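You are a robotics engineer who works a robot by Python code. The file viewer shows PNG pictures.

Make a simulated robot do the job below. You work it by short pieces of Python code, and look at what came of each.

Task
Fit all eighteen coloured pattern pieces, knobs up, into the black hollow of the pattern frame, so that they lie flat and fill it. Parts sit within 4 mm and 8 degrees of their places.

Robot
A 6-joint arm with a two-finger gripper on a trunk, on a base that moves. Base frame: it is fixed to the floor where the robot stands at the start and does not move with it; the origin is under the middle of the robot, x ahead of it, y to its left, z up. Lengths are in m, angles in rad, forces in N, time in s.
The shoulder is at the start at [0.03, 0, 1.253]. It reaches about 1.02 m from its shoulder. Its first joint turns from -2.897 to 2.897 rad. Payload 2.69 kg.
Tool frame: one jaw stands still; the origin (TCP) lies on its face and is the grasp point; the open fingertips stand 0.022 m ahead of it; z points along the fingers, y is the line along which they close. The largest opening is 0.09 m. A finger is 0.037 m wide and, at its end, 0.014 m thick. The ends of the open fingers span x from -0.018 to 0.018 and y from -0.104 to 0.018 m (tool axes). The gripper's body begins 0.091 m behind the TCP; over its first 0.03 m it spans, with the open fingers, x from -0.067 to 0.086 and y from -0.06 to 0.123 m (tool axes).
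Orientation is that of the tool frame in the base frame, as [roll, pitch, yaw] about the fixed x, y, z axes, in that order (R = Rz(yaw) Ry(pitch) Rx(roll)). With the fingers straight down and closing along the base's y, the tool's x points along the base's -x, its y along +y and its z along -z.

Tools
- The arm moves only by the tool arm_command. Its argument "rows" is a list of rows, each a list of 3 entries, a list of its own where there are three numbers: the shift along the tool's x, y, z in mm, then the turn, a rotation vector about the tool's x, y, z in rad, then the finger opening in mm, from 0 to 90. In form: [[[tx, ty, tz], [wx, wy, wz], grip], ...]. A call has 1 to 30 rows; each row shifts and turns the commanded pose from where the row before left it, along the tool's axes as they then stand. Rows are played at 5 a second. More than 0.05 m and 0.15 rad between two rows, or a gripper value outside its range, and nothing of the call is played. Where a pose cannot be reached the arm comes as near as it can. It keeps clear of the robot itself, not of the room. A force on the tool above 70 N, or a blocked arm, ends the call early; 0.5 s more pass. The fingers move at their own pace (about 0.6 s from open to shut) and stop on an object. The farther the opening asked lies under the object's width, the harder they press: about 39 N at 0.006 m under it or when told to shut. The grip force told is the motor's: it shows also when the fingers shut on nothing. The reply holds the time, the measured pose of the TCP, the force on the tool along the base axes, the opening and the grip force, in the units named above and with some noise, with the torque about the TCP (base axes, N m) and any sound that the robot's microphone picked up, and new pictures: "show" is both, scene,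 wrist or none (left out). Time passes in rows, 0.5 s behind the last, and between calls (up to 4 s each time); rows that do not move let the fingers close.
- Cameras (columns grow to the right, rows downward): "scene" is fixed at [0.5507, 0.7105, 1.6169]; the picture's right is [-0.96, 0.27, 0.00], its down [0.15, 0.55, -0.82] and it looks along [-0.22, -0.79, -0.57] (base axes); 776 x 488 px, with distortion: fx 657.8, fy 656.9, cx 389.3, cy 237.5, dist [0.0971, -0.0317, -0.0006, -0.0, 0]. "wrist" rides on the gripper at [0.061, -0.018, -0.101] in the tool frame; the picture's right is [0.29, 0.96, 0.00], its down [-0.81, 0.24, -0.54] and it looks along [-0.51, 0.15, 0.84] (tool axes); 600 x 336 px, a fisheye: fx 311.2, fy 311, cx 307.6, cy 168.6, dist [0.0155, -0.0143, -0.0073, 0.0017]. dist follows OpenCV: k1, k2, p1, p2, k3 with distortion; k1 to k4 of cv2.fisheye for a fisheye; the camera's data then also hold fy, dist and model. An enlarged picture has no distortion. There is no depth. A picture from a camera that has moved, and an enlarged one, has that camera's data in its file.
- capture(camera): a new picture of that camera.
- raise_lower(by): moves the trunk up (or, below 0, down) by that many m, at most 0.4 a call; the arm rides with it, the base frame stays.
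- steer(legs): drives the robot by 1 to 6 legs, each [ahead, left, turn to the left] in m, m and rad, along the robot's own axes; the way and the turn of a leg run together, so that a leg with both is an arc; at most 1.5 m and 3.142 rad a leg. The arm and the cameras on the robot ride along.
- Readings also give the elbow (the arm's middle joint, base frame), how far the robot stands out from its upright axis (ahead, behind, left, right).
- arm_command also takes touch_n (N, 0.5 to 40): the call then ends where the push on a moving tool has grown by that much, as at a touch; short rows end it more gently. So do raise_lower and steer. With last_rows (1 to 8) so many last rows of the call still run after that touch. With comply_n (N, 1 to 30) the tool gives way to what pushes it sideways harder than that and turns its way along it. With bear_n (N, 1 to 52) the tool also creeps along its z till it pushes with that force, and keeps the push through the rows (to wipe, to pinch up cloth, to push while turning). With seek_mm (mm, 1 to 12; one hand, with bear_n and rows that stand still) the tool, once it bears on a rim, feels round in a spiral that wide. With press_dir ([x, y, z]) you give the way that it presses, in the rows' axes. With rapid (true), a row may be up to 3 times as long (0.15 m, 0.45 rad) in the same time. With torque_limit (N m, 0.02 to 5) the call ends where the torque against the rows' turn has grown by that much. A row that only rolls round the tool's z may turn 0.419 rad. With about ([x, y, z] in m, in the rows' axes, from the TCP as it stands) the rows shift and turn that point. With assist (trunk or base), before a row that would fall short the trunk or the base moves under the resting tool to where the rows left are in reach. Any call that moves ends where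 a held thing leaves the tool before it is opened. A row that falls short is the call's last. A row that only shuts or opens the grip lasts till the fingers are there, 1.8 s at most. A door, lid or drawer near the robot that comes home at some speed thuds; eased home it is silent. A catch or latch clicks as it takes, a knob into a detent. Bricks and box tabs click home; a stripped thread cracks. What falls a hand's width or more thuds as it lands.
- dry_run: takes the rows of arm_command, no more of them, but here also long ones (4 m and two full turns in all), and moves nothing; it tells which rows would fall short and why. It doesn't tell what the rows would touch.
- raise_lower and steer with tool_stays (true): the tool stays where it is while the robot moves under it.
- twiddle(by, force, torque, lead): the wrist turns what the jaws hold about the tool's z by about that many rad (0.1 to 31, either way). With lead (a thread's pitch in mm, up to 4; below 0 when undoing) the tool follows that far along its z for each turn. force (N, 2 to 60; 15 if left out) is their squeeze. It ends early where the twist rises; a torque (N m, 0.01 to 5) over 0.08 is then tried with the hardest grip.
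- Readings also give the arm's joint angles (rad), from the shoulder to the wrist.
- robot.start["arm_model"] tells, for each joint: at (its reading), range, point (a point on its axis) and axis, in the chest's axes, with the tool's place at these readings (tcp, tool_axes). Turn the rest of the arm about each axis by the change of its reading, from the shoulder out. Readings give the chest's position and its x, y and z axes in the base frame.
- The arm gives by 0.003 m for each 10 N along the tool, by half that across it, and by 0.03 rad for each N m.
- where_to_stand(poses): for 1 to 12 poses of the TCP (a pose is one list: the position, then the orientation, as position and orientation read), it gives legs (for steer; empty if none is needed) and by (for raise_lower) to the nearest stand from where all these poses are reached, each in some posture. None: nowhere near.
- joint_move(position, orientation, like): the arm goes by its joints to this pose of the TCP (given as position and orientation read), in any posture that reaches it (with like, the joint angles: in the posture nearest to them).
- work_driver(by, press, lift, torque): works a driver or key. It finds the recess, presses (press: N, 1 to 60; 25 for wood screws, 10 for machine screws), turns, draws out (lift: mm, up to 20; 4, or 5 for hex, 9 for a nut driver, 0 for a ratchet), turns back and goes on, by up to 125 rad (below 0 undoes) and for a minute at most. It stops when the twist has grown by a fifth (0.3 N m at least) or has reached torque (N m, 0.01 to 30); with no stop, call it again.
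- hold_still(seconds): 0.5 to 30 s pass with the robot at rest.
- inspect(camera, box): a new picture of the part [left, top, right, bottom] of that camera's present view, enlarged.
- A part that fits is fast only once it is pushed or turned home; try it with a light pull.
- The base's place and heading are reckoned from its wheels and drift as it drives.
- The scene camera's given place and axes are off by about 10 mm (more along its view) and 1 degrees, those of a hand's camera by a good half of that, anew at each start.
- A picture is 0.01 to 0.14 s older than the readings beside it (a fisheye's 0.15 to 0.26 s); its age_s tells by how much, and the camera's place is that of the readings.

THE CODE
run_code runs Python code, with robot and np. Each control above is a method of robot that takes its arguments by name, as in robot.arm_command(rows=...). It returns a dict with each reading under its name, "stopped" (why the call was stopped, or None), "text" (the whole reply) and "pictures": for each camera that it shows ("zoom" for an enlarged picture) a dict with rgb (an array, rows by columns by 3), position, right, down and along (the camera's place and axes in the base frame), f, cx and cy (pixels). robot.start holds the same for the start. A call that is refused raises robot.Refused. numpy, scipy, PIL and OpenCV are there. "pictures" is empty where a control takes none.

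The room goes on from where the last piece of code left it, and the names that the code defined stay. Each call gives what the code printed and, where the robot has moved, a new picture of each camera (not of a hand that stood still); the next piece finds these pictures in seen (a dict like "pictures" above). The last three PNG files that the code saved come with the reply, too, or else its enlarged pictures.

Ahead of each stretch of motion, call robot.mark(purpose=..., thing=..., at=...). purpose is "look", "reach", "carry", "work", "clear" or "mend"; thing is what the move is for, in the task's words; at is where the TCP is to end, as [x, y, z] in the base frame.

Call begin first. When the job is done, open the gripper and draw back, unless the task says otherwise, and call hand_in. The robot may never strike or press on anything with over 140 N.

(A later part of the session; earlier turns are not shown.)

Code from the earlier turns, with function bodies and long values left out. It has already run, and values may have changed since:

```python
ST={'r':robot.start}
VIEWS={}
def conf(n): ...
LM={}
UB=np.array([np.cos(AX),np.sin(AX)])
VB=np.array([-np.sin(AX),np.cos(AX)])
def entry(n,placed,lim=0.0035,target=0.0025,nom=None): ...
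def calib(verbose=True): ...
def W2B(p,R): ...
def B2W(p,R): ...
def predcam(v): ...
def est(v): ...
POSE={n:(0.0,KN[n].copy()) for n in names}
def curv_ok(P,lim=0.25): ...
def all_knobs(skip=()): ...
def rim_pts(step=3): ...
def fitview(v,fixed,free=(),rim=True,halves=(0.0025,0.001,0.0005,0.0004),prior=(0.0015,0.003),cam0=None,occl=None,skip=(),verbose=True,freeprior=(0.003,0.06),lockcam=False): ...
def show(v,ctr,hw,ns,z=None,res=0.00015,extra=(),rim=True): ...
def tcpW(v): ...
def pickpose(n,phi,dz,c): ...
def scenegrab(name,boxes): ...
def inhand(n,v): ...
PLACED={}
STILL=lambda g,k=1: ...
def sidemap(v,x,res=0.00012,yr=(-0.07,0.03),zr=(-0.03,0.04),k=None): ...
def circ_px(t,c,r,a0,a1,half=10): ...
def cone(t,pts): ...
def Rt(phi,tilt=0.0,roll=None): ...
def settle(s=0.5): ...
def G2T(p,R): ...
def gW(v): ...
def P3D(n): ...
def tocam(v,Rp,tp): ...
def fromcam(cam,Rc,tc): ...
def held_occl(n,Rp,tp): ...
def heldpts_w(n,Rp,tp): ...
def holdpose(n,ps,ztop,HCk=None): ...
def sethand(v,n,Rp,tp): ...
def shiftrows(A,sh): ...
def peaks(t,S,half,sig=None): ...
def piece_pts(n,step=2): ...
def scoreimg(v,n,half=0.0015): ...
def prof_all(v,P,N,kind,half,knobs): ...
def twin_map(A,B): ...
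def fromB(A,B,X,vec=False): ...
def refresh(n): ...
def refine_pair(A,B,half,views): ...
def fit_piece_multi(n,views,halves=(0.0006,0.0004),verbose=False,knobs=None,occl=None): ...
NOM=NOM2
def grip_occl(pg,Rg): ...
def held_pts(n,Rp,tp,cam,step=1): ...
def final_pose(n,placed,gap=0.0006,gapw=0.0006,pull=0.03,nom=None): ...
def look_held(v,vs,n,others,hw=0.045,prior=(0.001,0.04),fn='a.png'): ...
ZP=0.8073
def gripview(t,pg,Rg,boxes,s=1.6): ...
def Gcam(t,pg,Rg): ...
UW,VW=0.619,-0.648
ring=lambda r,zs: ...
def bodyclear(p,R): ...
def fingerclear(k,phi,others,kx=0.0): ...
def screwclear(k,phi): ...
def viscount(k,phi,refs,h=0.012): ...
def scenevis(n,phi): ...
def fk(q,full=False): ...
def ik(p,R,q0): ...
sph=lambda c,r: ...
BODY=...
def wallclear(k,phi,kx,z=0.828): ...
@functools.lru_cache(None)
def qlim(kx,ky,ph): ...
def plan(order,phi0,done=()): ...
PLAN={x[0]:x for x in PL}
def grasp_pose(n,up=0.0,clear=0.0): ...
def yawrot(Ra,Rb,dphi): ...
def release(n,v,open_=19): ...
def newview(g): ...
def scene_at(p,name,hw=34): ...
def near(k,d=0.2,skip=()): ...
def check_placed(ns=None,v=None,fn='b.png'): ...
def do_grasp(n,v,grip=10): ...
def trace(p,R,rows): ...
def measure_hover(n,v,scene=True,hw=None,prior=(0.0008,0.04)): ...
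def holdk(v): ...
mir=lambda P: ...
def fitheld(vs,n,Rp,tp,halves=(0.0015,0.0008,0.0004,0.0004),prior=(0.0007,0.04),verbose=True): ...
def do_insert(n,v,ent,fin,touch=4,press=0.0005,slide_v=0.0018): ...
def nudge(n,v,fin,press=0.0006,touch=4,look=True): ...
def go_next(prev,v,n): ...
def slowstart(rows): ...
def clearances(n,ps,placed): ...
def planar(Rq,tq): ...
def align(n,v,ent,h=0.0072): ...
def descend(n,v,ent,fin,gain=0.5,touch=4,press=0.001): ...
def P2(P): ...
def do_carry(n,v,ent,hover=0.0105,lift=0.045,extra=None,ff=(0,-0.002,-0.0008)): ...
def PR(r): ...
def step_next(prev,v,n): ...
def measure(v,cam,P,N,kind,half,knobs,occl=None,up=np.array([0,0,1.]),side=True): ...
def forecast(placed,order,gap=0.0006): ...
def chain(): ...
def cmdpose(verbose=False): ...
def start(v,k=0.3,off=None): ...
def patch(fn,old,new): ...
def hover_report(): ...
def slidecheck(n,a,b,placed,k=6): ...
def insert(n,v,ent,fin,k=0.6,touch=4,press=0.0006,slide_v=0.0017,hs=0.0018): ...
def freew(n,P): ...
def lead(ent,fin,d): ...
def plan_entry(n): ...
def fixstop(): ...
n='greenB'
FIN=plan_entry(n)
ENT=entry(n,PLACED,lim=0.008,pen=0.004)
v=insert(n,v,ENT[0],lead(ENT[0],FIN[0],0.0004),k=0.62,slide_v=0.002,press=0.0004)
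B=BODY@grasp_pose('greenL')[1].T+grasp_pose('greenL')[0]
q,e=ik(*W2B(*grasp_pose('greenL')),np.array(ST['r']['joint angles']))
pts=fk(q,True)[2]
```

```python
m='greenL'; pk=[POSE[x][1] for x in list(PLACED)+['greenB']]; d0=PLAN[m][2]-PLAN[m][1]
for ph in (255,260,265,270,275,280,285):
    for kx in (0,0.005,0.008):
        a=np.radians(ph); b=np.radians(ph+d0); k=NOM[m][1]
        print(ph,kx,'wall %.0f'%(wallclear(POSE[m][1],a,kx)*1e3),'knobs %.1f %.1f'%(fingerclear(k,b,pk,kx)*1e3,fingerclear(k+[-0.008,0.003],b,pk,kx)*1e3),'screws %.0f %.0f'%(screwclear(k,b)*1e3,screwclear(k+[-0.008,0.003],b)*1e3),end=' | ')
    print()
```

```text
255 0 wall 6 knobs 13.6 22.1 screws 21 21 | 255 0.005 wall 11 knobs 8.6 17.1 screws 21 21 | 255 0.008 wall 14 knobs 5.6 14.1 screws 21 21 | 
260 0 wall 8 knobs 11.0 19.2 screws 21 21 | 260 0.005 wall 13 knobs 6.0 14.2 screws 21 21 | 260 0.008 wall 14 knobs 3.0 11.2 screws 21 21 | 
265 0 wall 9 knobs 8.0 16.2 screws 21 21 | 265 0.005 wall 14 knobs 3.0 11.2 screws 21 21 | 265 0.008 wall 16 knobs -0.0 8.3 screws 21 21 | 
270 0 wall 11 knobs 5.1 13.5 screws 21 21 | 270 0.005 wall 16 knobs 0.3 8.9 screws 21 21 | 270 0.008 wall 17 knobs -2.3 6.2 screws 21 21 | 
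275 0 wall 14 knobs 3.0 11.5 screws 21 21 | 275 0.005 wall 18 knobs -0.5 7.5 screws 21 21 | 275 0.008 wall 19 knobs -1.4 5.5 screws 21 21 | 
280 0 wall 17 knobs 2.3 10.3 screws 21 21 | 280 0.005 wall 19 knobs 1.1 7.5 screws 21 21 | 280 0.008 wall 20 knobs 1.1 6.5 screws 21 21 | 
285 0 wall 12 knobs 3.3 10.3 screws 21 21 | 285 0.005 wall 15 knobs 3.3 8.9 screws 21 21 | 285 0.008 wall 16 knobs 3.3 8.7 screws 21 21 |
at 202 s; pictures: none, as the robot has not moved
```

```python
v=step_next('greenB',v,'greenL'); n='greenL'; print('wall clearance now %.0f'%(bodyclear(*tcpW(v))*1e3))
```

```text
t 202.4 p [0.35, -0.233, 0.8341] rpy [2.976, 0.005, -1.504] F [0.6, -0.4, 1.1] gap 0.0189 gf 0.0 stopped: None
rows 14 detour 0 wall clearance 13 q5,q6,q7 [-0.13  0.83 -2.29] [-0.03  1.27 -1.74]
t 205.8 p [0.3566, -0.6648, 0.8541] rpy [2.964, 0.001, -1.565] F [-0.1, 0.1, 0.0] gap 0.0189 gf 0.1 stopped: None
t 206.3 p [0.3552, -0.6651, 0.8542] rpy [2.965, 0.001, -1.565] F [-0.7, 1.1, -0.7] gap 0.0189 gf 0.0 stopped: None
v65 cam-pred [ 0.99 -0.23 -0.35] [ 0.9 -1.   0.2] sd [0.45 0.28 0.27 1.81 2.74 0.98]
   greenL:92 0.00/0.02 pinkA:25 0.01/0.04
he [ 0.0575 -0.0187 -0.1023] [-5.2 -0.5 10.2] Y [-2.3  2.   1.6 -0.5  0.5 -5.  -2.2] rms [0.45 0.53 0.42 1.43 1.12 0.9 ]
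reach err [ 1.81  1.18 -0.67] [ 0.3 -0.2  6.9]
greenB moved [0.55 0.12] -0.07 deg w 168 mad 0.04
      off nominal [ 1.27 -0.17] 0.03 deg
blueA moved [ 0.01 -0.01] -0.01 deg w 28 mad 0.04
      off nominal [ 1.4  -0.07] 0.64 deg
tealB moved [-0.02  0.01] 0.05 deg w 51 mad 0.04
      off nominal [0.91 0.1 ] -0.40 deg
yellowB moved [0.33 0.1 ] 0.08 deg w 36 mad 0.04
      off nominal [0.76 0.03] -0.17 deg
release shift in tool x,y [-0.08 -0.55] {'rim': 0.55, 'blueA': 0.75, 'tealB': 0.76, 'yellowB': 0.17}
wall clearance now 14
at 206 s; pictures: scene, wrist, a.png
```

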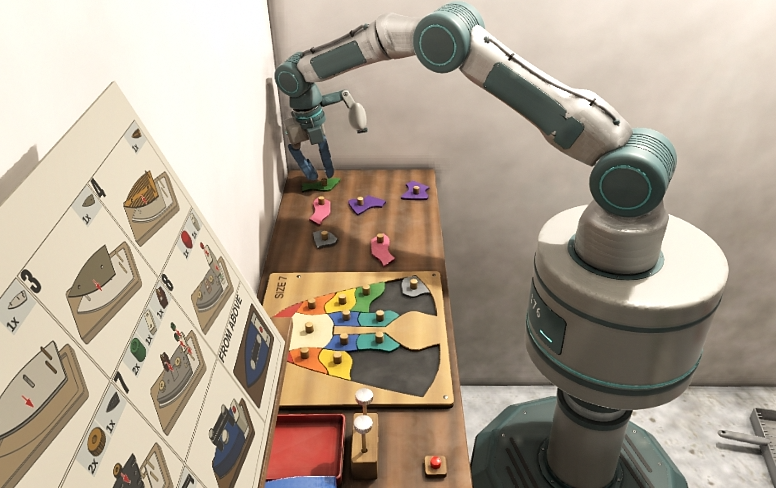

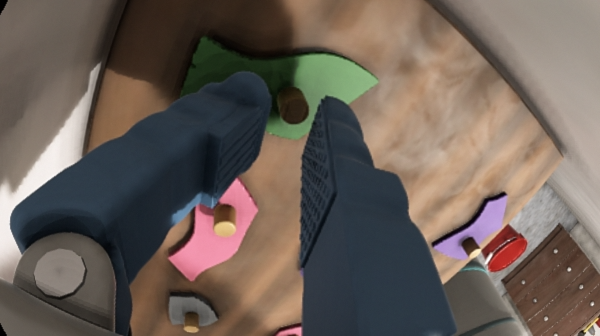

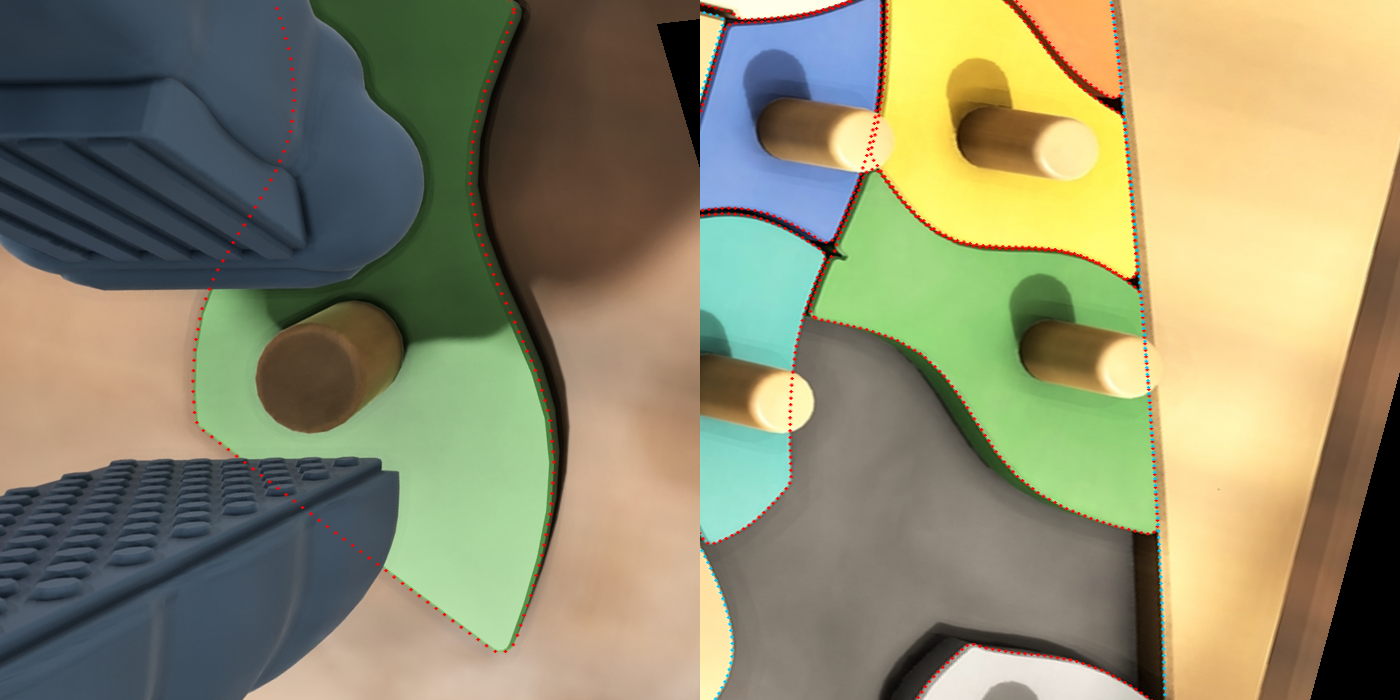

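```python
patch('do_grasp','start(v,(0.3,0.3,0.7))','start(v,(0.5,0.5,0.7))')
v=do_grasp(n,v); FIN=plan_entry(n)
```

```text
t 208.3 p [0.3526, -0.6672, 0.8275] rpy [2.968, 0.003, -1.573] F [0.5, -0.2, 0.1] gap 0.0129 gf 18.1 stopped: None
t 208.8 p [0.3526, -0.6671, 0.8276] rpy [2.968, 0.003, -1.573] F [-0.1, 0.8, 0.0] gap 0.0129 gf 18.4 stopped: None
v66 cam-pred [0.22 0.34 0.31] [ 0.4 -0.1 -0. ] sd [0.58 1.15 1.08 2.81 2.91 2.8 ]
   pinkA:11 0.00/0.02
held greenL moved [-0.23 -0.23  0.06] [ 0.03 -0.11 -0.25] sd [0.1  0.19 0.15] [0.22 0.13 0.1 ] cam [-0.28 -0.47  0.42] piece:105 -0.01/0.02 foot:3 0.04/0.04 pieceS:35 0.00/0.08
   foot [ 0.26 -4.27 26.25] normal in level frame [0.03 0.11] z 0.8015 tool err [ 0.82 -0.33  0.67]
final (array([ 0.61883009, -0.09414087,  0.03428085]), np.float64(0.5107574946327903), np.float64(1.117730019285108))
0.0035 1.21 [-3.25  1.43  0.25] [1.21 1.11 1.   0.86 0.7  0.51]
0.006 1.58 [-5.53  2.46  0.29] [1.58 1.42 1.26 1.03 0.78 0.51]
0.01 2.15 [-9.11  4.14  0.53] [2.15 1.93 1.58 1.24 0.89 0.51]
at 209 s; pictures: scene, wrist, a.png
```

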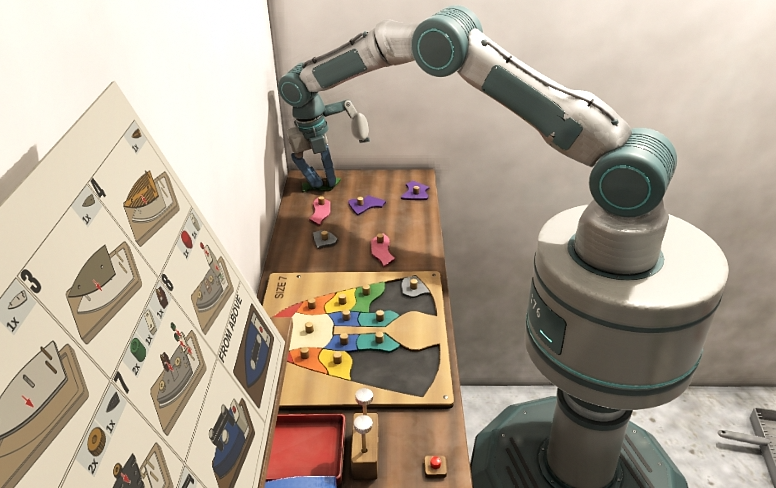

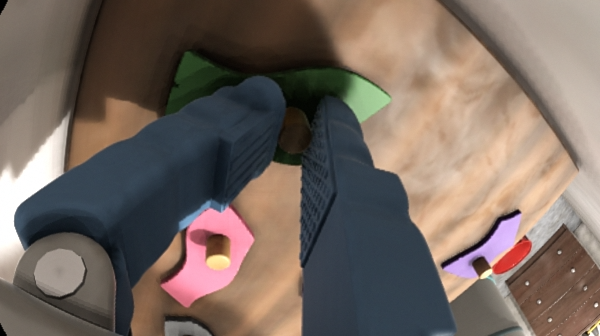

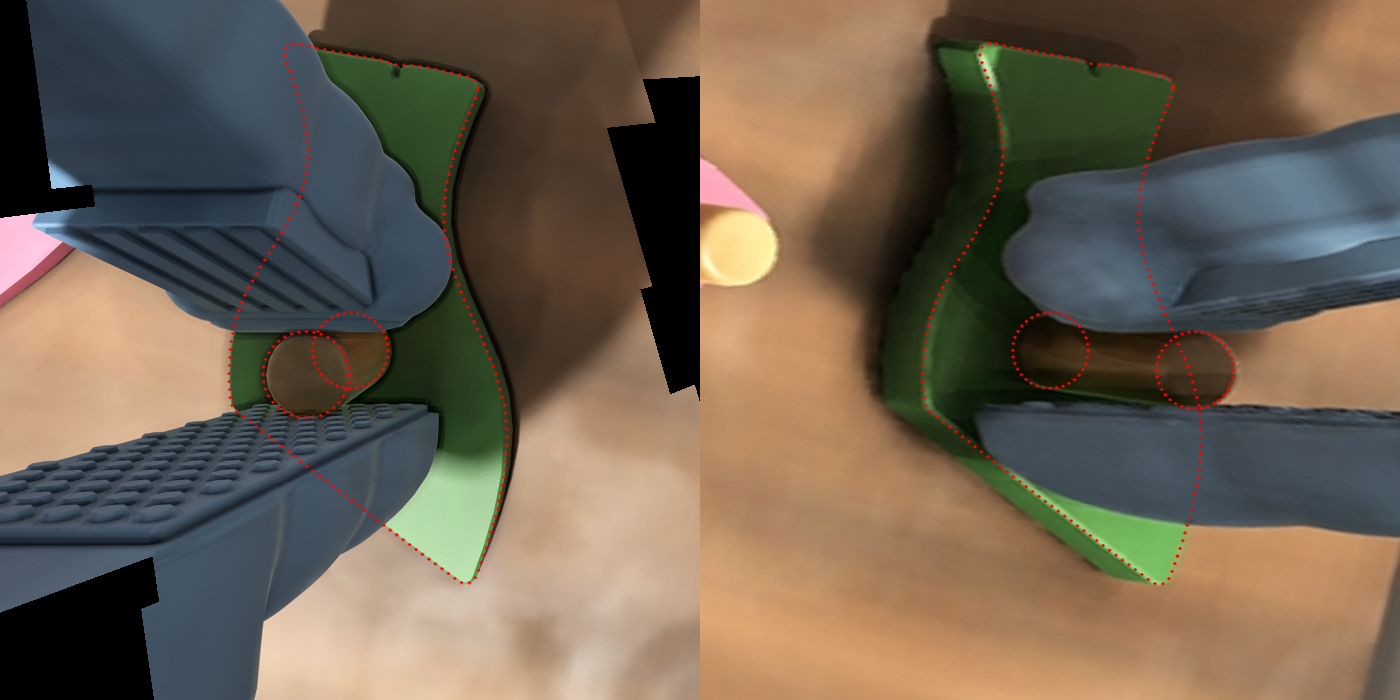

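```python
patch('do_carry','assert mc>0.004','assert mc>min(0.009,bodyclear(p0,R0)-0.002)')
ENT=entry(n,PLACED,lim=0.01,pen=0.004)
v=do_carry(n,v,ENT[0],hover=0.0098,away=(-0.004,0.006)); Rq,tq=measure_hover(n,v); hover_report()
```

```text
rows 20 wall clearance on the way 12 mm q5,q6,q7 range [-0.13  0.68 -2.29] [ 0.28  1.24 -0.12]
t 214.1 p [0.398, -0.0288, 0.8459] rpy [2.965, 0.001, -3.046] F [-0.8, 0.7, -1.1] gap 0.0129 gf 17.9 stopped: None
t 214.6 p [0.398, -0.0288, 0.8459] rpy [2.965, 0.001, -3.046] F [0.2, 0.4, -0.5] gap 0.0129 gf 17.9 stopped: None
v67 cam-pred [-0.13 -0.28 -0.36] [ 0.1 -0.3  0.5] sd [0.17 0.12 0.06 0.68 1.   0.5 ]
   blueA:49 0.00/0.05 tealA:129 0.06/0.06 cream:15 0.02/0.03 yellowA:2 0.04/0.04 tealB:84 0.03/0.04 yellowB:9 -0.08/0.08 blueB:46 -0.03/0.05 rim:119 0.04/0.12
held greenL moved [0.05 0.14 0.01] [-0.21  0.1  -0.13] sd [0.07 0.07 0.14] [0.21 0.15 0.07] cam [ 0.1   0.13 -0.05] piece:143 0.02/0.04 top:3 -0.08/0.20 pieceS:28 0.07/0.07
   normal [0.18 0.07] knob [ 0.398  -0.0337  0.8177] yaw -84.81
   tool err [ 0.41 -0.45  0.5 ] [1.8 1.9 6.5]
off entry [ 0.37 -0.3 ] 0.26 deg {'rim': 2.29, 'blueB': 3.79, 'tealA': 2.01} height 10.4
actual-commanded [ 0.68 -0.13  0.16]
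at 215 s; pictures: scene, wrist, a.png
```

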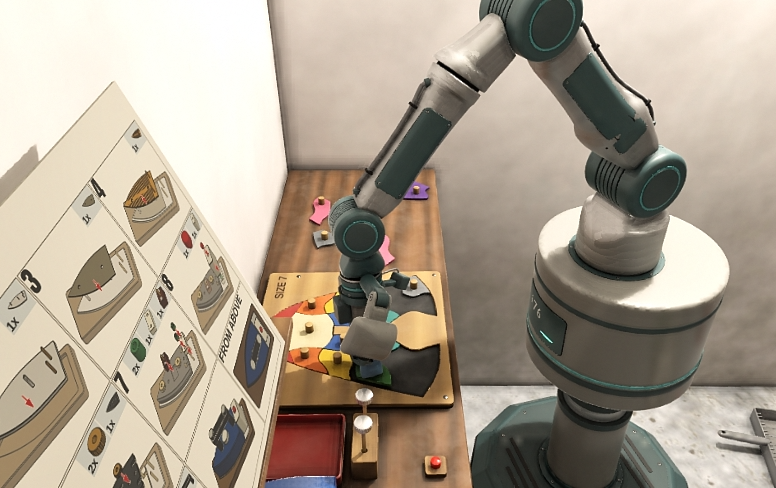

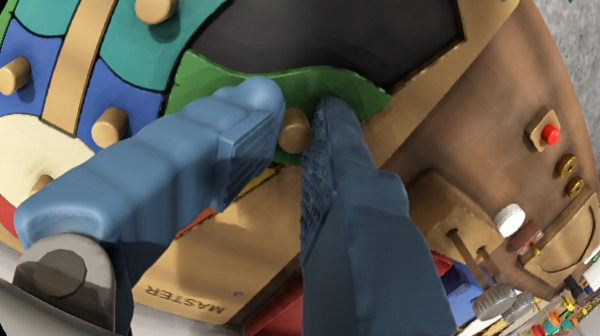

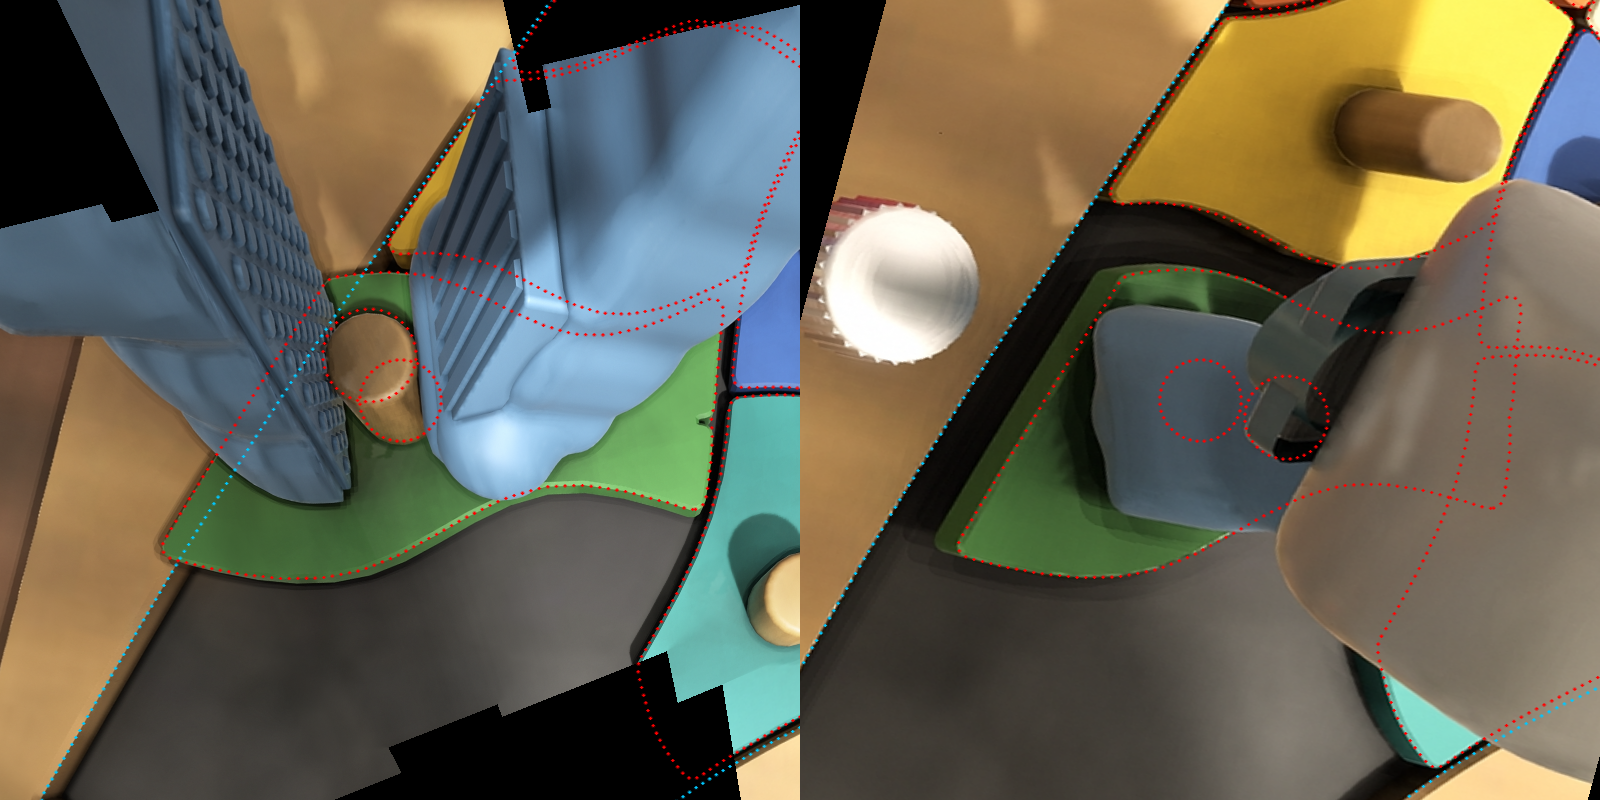

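```python
v=insert(n,v,ENT[0],lead(ENT[0],FIN[0],0.0005),k=0.45,slide_v=0.002,press=0.0004)
```

```text
t 217.6 p [0.406, -0.0325, 0.8334] rpy [2.969, 0.007, -3.062] F [0.1, -0.1, 0.7] gap 0.0129 gf 18.3 stopped: stopped in row 11: the force on the tool changed by as much as was asked; the commanded pose now lies on the row's line, as far along as the tool got
t 218.1 p [0.4063, -0.032, 0.8346] rpy [2.969, 0.003, -3.063] F [-1.6, 0.4, 1.2] gap 0.0129 gf 18.4 stopped: None
rows 11 stop in 11 fraction 1.00 [ 0.63 -0.28 -1.35]
v68 cam-pred [-1.06 -0.04 -0.03] [-0.7 -2.2  1. ] sd [0.14 0.12 0.06 0.68 0.93 0.49]
   blueA:47 0.00/0.05 tealA:106 0.06/0.06 cream:13 0.02/0.03 yellowA:16 -0.03/0.03 tealB:68 0.06/0.06 yellowB:6 -0.06/0.06 orangeB:2 -0.26/0.26 blueB:43 -0.04/0.05 rim:121 0.03/0.09
held greenL moved [-0.03 -0.03 -0.  ] [0.2  0.15 0.04] sd [0.09 0.08 0.13] [0.25 0.15 0.08] cam [ 0.01  0.   -0.  ] piece:148 -0.00/0.02 pieceS:8 -0.06/0.36
   normal [0.02 0.1 ] knob [ 0.406  -0.0378  0.8076] yaw -85.71
   tool err [-1.85  0.26  0.72] [-5.1 -2.2  1.3]
   FINAL off aim [-1.83  0.1 ] 0.12 deg top above seated level 0.29..0.44 mm {'rim': 1.36, 'blueB': 0.41, 'tealA': 0.22, 'yellowA': 1.81} off nominal [-0.75 -0.19]
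actual-commanded [-1.63  0.22  0.91]
at 218 s; pictures: scene, wrist, a.png
```

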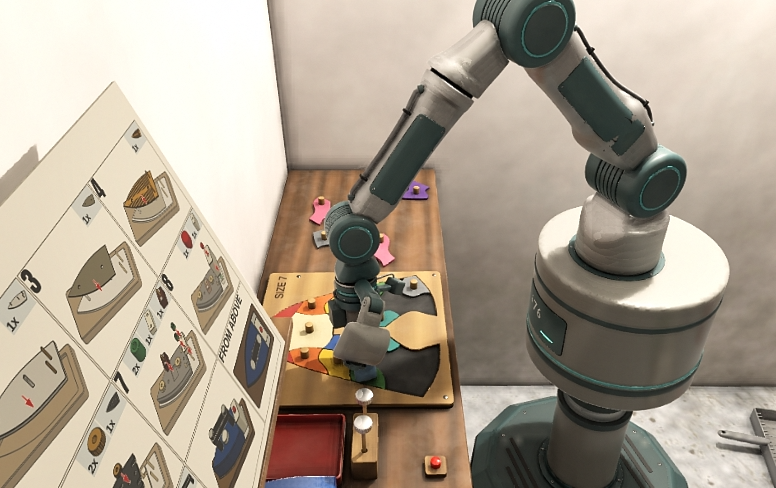

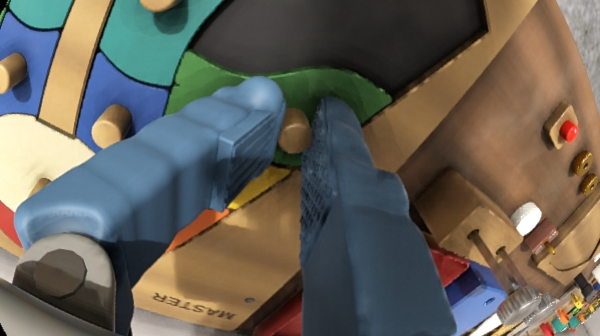

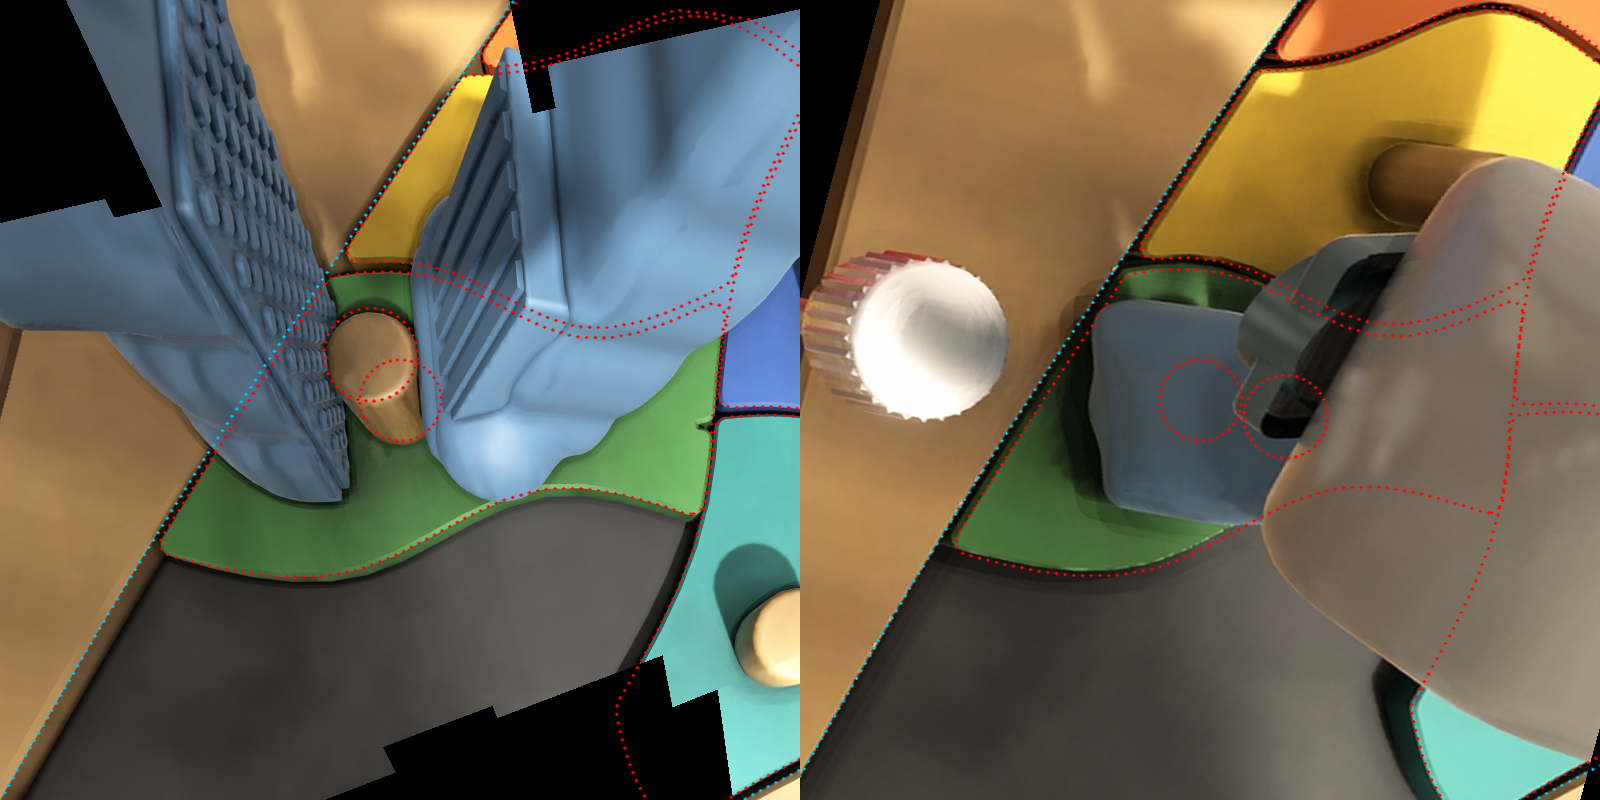

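```python
def remeasure(n,v):
    tg=VIEWS[v]['target']; v2=newview('tight'); VIEWS[v2]['target']=tg
    Rq,tq=measure_hover(n,v2); a=np.arctan2(Rq[1,0],Rq[0,0]); dz=(LM[n]@Rq[2,:2]+tq[2]-ZP)*1e3; ps=(a,tq[:2].copy())
    print('   top above seated level %.2f..%.2f mm'%(dz.min(),dz.max()),clearances(n,ps,PLACED),'off nominal',((ps[1]-NOM[n][1])*1e3).round(2),VIEWS[v2]['r']['position'],VIEWS[v2]['r']['contact_force'])
    if dz.max()<1.2: POSE[n]=ps
    pc,Rc=B2W(*cmdpose()); print('actual-commanded',((tcpW(v2)[0]-pc)*1e3).round(2))
    return v2
v=remeasure(n,v)
```

```text
v69 cam-pred [-1.06 -0.03 -0.03] [-0.7 -2.2  1. ] sd [0.14 0.12 0.06 0.68 0.94 0.49]
   blueA:47 0.01/0.05 tealA:109 0.06/0.06 cream:12 0.02/0.02 yellowA:15 -0.03/0.03 tealB:69 0.06/0.06 yellowB:5 -0.06/0.06 orangeB:1 -0.26/0.26 blueB:44 -0.04/0.05 rim:120 0.02/0.09
held greenL moved [ 0.02 -0.01 -0.03] [0.07 0.02 0.01] sd [0.09 0.08 0.13] [0.23 0.15 0.08] cam [ 0.01  0.   -0.  ] piece:147 0.00/0.02 pieceS:11 -0.01/0.10
   normal [0.04 0.02] knob [ 0.406  -0.0378  0.8076] yaw -85.69
   tool err [-1.86  0.27  0.72] [-5.2 -2.2  1.3]
   top above seated level 0.30..0.36 mm {'rim': 1.36, 'blueB': 0.4, 'tealA': 0.21, 'yellowA': 1.8} off nominal [-0.74 -0.2 ] [0.4063, -0.032, 0.8346] [-1.6, 0.4, 1.2]
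actual-commanded [-1.63  0.22  0.91]
at 218 s; pictures: a.png
```

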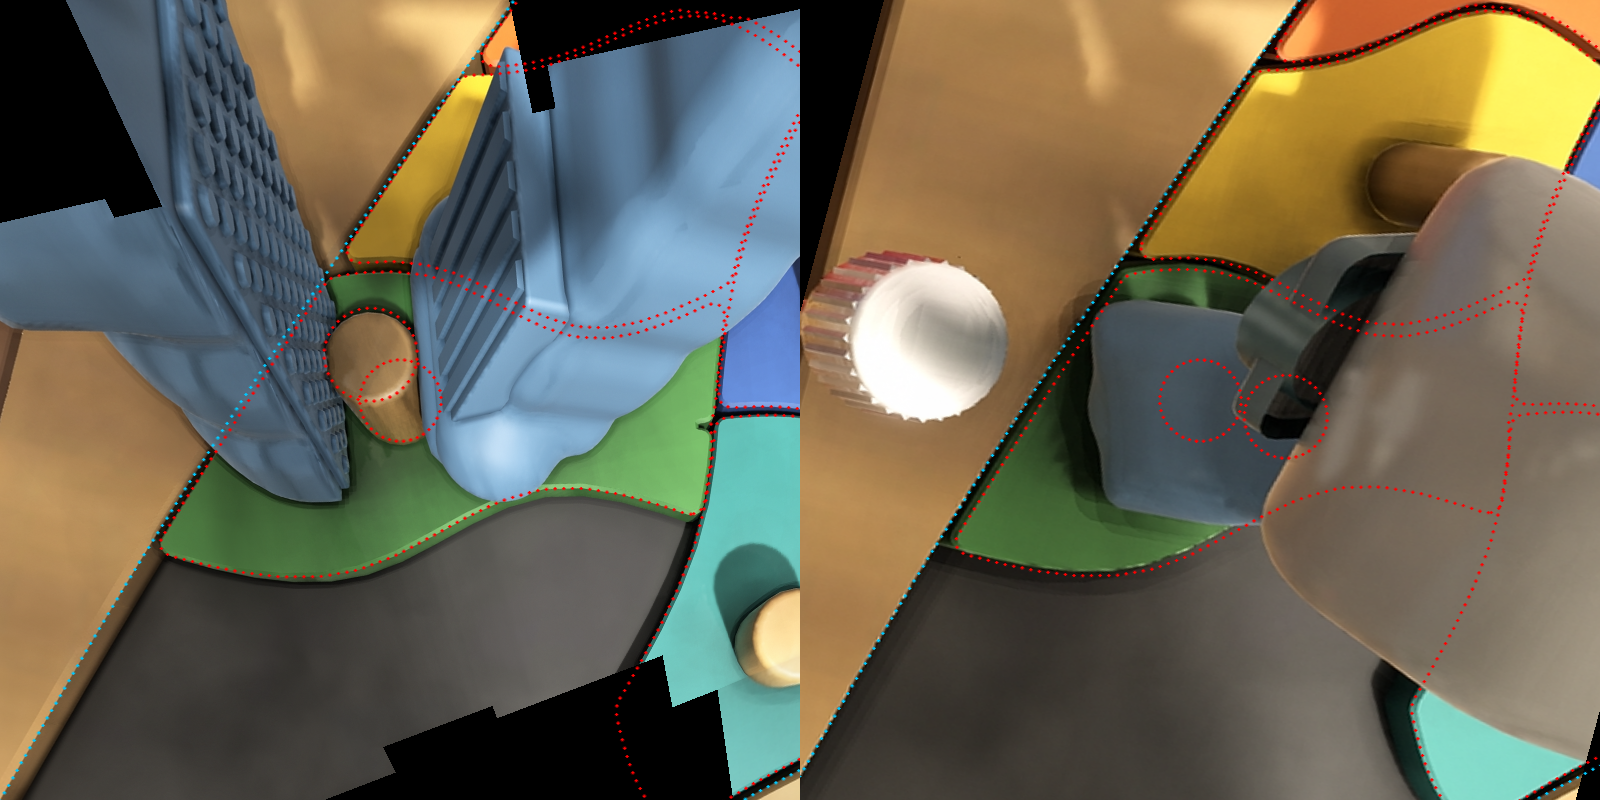

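```python
keepP=POSE[n]
POSE[n]=(POSE[n][0],POSE[n][1]+[0.0007,0]); fit_piece_multi(n,[('scene'+v,1)],halves=(0.001,0.0006,0.0004),verbose=True,occl=grip_occl(*gW(v)))
print(((POSE[n][1]-NOM[n][1])*1e3).round(2),np.degrees(POSE[n][0]-keepP[0]))
for d in (-0.0005,0,0.0007):
    pl=dict(PLACED); pl[n]=(keepP[0],NOM[n][1]+[d,-0.0001]); print('shift',d)
    forecast(pl,['pinkA','greyA','purpleB'])
```

```text
greenL moved [-0.03  0.56] 0.07 deg w 90 mad 0.02
[-0.08  0.36] 0.06631369527377938
shift -0.0005
pinkA    entry clr 1.45 shift [-2.5  2.5  2.4] | final [-0.26  0.17 -0.02] gaps 0.50..1.07
greyA    entry clr 1.12 shift [-1.9 -3.   0.4] | final [-0.    0.3  -0.04] gaps 0.58..1.00
purpleB  entry clr 0.72 shift [-0.1  0.  -0. ] | final [ 0.05 -0.01 -0.12] gaps 0.66..2.00
shift 0
pinkA    entry clr 1.62 shift [-2.3  2.6  2.9] | final [ 0.25 -0.    0.01] gaps 0.51..0.99
greyA    entry clr 1.38 shift [-1.6 -3.1  0.4] | final [ 0.21  0.24 -0.05] gaps 0.53..1.26
purpleB  entry clr 0.89 shift [ 0.2  0.1 -0.1] | final [ 0.21  0.02 -0.11] gaps 0.85..1.92
shift 0.0007
pinkA    entry clr 1.83 shift [-2.1  2.8  3.7] | final [ 0.94 -0.27  0.05] gaps 0.51..0.95
greyA    entry clr 1.73 shift [-1.3 -3.3  0.4] | final [ 0.49  0.14 -0.08] gaps 0.46..1.62
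purpleB  entry clr 0.91 shift [ 0.4  0.1 -0.2] | final [ 0.42  0.06 -0.1 ] gaps 0.87..1.81
at 218 s; pictures: none, as the robot has not moved
```

```python
patch('release',"[[0,0,0],[0,0,0],open_]]","[[0,0,0],[0,0,0],open_]]")
v=step_next('greenL',v,'pinkA'); n='pinkA'; print('wall clearance now %.0f'%(bodyclear(*tcpW(v))*1e3))
```

```text
t 218.7 p [0.4056, -0.0308, 0.8363] rpy [2.971, 0.003, -3.063] F [-0.6, -1.1, 0.8] gap 0.019 gf 0.1 stopped: None
rows 17 detour 0 wall clearance 26 q5,q6,q7 [ 0.08  0.7  -1.19] [ 0.28  1.21 -0.12]
t 223.3 p [0.3804, -0.5798, 0.8538] rpy [2.965, 0.005, -2.698] F [-1.1, -0.5, -0.9] gap 0.019 gf 0.0 stopped: None
t 223.8 p [0.3802, -0.5795, 0.8541] rpy [2.965, 0.005, -2.698] F [-0.4, -0.8, -0.4] gap 0.019 gf 0.1 stopped: None
v70 cam-pred [0.3  0.05 0.5 ] [-2.8  0.3  0.1] sd [0.35 0.25 0.29 1.63 1.94 0.81]
   pinkA:34 0.05/0.05 purpleB:67 0.04/0.05 greyA:8 0.07/0.07
he [ 0.0575 -0.0187 -0.1023] [-5.2 -0.6 10.3] Y [-2.3  2.   1.6 -0.4  0.5 -5.2 -2.2] rms [0.45 0.51 0.41 1.44 1.14 0.94]
reach err [1.68 1.47 0.43] [ 0.5 -3.2  7.4]
greenL moved [-0.2 -0.9] -0.09 deg w 181 mad 0.06
      off nominal [-0.28 -0.55] 0.16 deg
blueB moved [-0.01  0.  ] -0.02 deg w 21 mad 0.06
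      off nominal [ 1.69 -0.16] -0.67 deg
tealA moved [-0.03 -0.06] -0.20 deg w 116 mad 0.03
      off nominal [ 1.28 -0.4 ] 0.39 deg
yellowA moved [ 0.08 -0.02] 0.04 deg w 40 mad 0.03
      off nominal [ 0.53 -0.04] 0.24 deg
release shift in tool x,y [ 0.28 -0.87] {'rim': 1.39, 'blueB': 0.12, 'tealA': 0.1, 'yellowA': 1.36}
wall clearance now 27
at 224 s; pictures: scene, wrist, a.png
```

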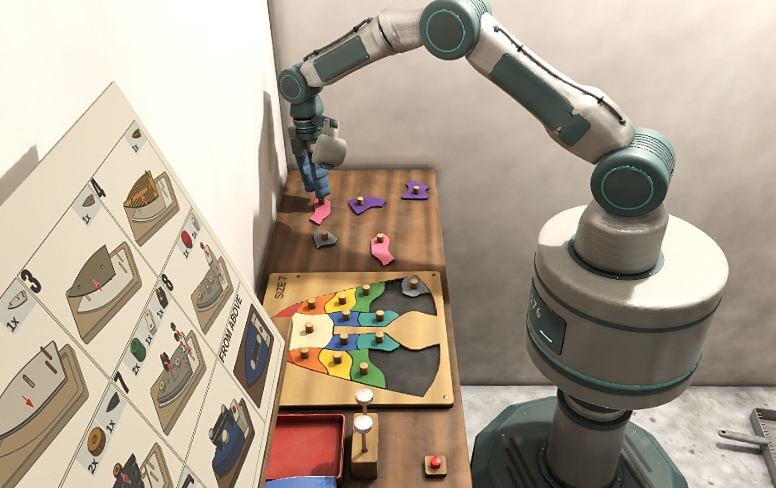

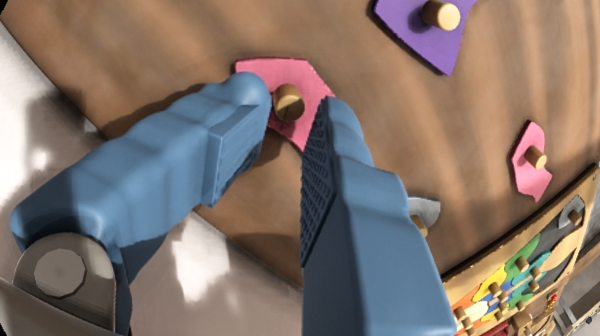

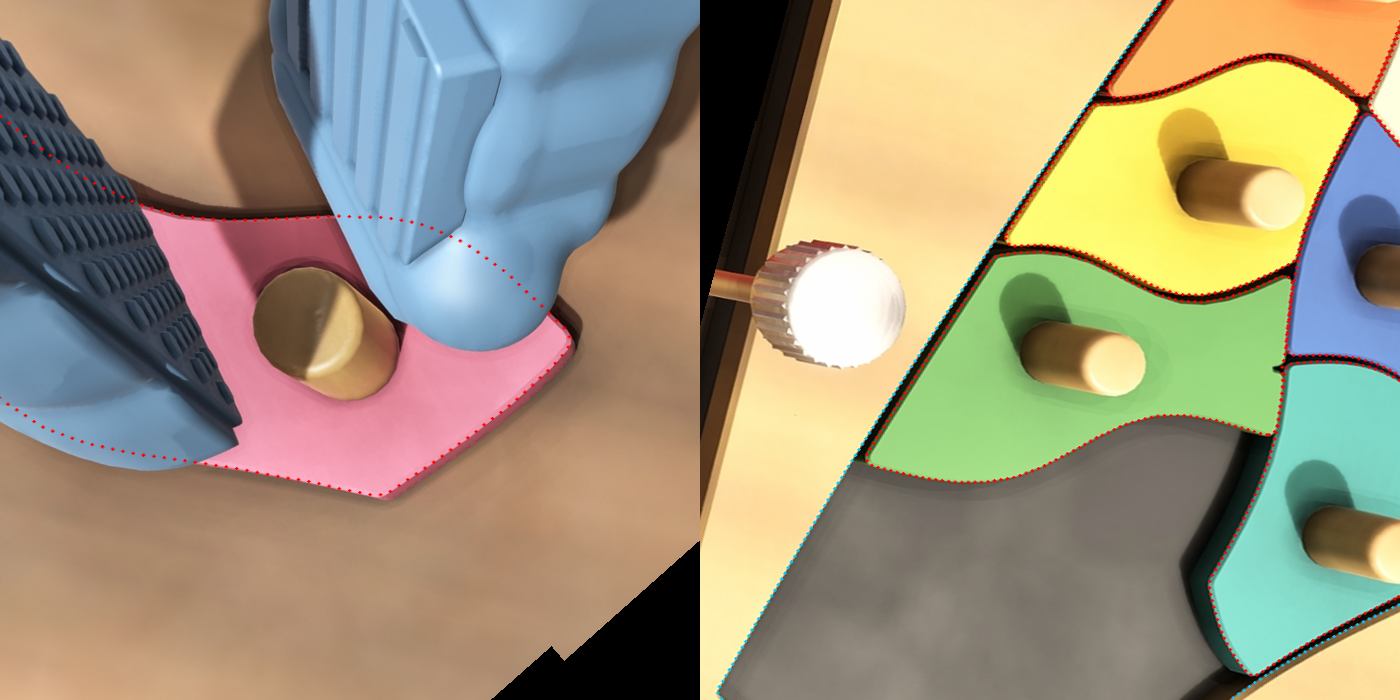

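```python
v=do_grasp(n,v); FIN=plan_entry(n)
```

```text
t 226.1 p [0.3783, -0.5788, 0.8291] rpy [2.963, 0.0, -2.704] F [0.5, -0.8, -0.2] gap 0.0132 gf 22.6 stopped: None
t 226.6 p [0.3778, -0.5785, 0.8298] rpy [2.963, 0.0, -2.704] F [0.6, 0.3, -0.3] gap 0.0132 gf 22.4 stopped: None
v71 cam-pred [ 0.11  0.6  -0.83] [-1.1 -0.3 -1.2] sd [0.34 0.28 0.49 2.37 2.14 1.45]
   purpleB:52 0.03/0.05 greyA:5 0.11/0.11
held pinkA moved [0.29 0.1  0.64] [-0.01 -0.05 -0.26] sd [0.11 0.19 0.22] [0.24 0.21 0.12] cam [0.2  0.04 0.15] piece:33 0.02/0.03 foot:9 0.12/0.12 top:18 -0.01/0.03 pieceS:57 -0.02/0.06
   foot [ 0.23 -4.53 25.68] normal in level frame [0.04 0.03] z 0.8021 tool err [0.48 0.42 0.34]
final (array([-0.11927593, -0.00297078, -0.07887447]), np.float64(0.4936405562600816), np.float64(1.2310273220144523))
0.0035 1.44 [-2.52  2.49  2.38] [1.44 1.26 1.09 0.93 0.78 0.49]
0.006 2.1 [-4.3   4.22  4.13] [2.1  1.75 1.43 1.14 0.87 0.49]
0.01 2.22 [-4.84  4.62  4.39] [2.22 1.84 1.48 1.17 0.89 0.49]
at 227 s; pictures: scene, wrist, a.png
```

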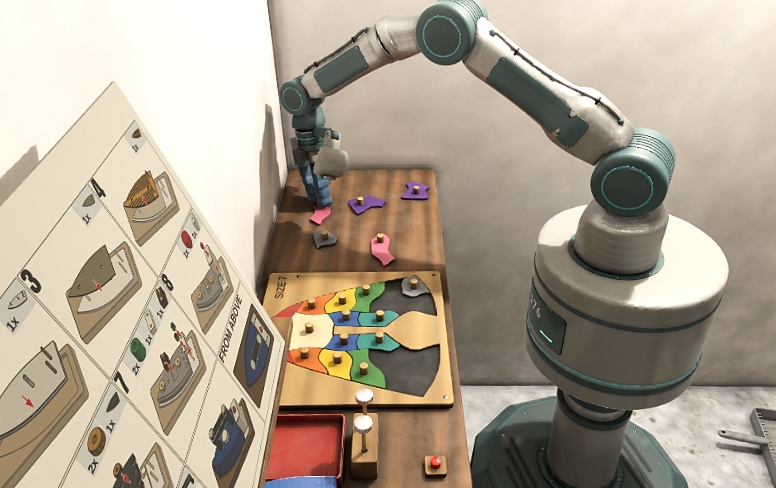

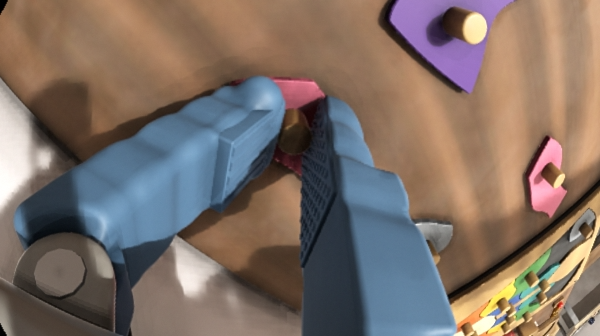

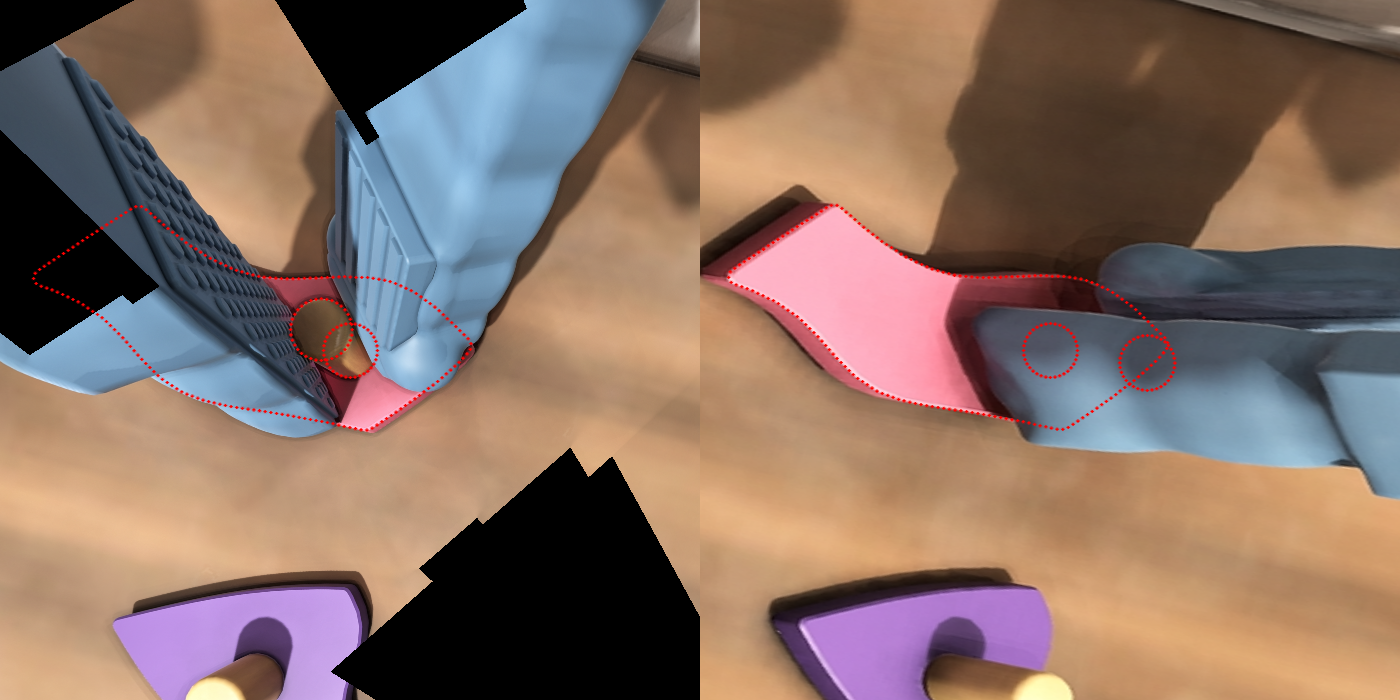

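```python
ENT=entry(n,PLACED,lim=0.01,pen=0.004)
v=do_carry(n,v,ENT[0],hover=0.012); Rq,tq=measure_hover(n,v,prior=(0.0008,0.025)); hover_report(); dz=(LM[n]@Rq[2,:2]+tq[2]-ZP)*1e3; print(dz.min(),dz.max())
```

```text
rows 17 wall clearance on the way 29 mm q5,q6,q7 range [ 0.08  0.81 -1.19] [ 0.17  1.2  -0.93]
t 230.9 p [0.3576, -0.0526, 0.8449] rpy [2.962, -0.003, -2.156] F [-0.6, 0.3, 0.5] gap 0.0132 gf 22.2 stopped: None
t 231.4 p [0.3576, -0.0526, 0.8449] rpy [2.962, -0.003, -2.156] F [-0.1, -0.2, -0.4] gap 0.0132 gf 22.2 stopped: None
v72 cam-pred [-0.28 -0.16  0.41] [-0.2 -0.1 -0. ] sd [0.1  0.12 0.05 0.72 0.64 0.32]
   greenL:52 0.05/0.05 blueA:85 -0.02/0.04 tealA:133 0.04/0.04 greenB:23 0.01/0.04 cream:58 0.05/0.05 yellowA:35 0.03/0.05 tealB:61 0.03/0.03 orangeA:16 0.14/0.14 yellowB:19 -0.08/0.08 orangeB:2 -0.25/0.25 blueB:114 -0.01/0.04 rim:157 0.08/0.11
held pinkA moved [-0.13  0.32 -0.46] [ 0.41  0.42 -0.01] sd [0.09 0.12 0.12] [0.2  0.27 0.15] cam [-0.01  0.07 -0.03] piece:39 0.07/0.07 foot:8 0.12/0.12 top:13 0.03/0.03 pieceS:73 0.04/0.04
   normal [ 0.54 -0.4 ] knob [ 0.3624 -0.0564  0.8191] yaw 31.28
   tool err [-2.5  -0.66  0.19] [-0.5  1.9  2.7]
off entry [-2.71 -0.34] 0.15 deg {'rim': 3.99, 'tealA': 0.78, 'greenL': 5.16} height 11.8
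actual-commanded [-2.13 -0.34 -0.09]
11.418844576829956 12.580754370646762
at 231 s; pictures: scene, wrist, a.png
```

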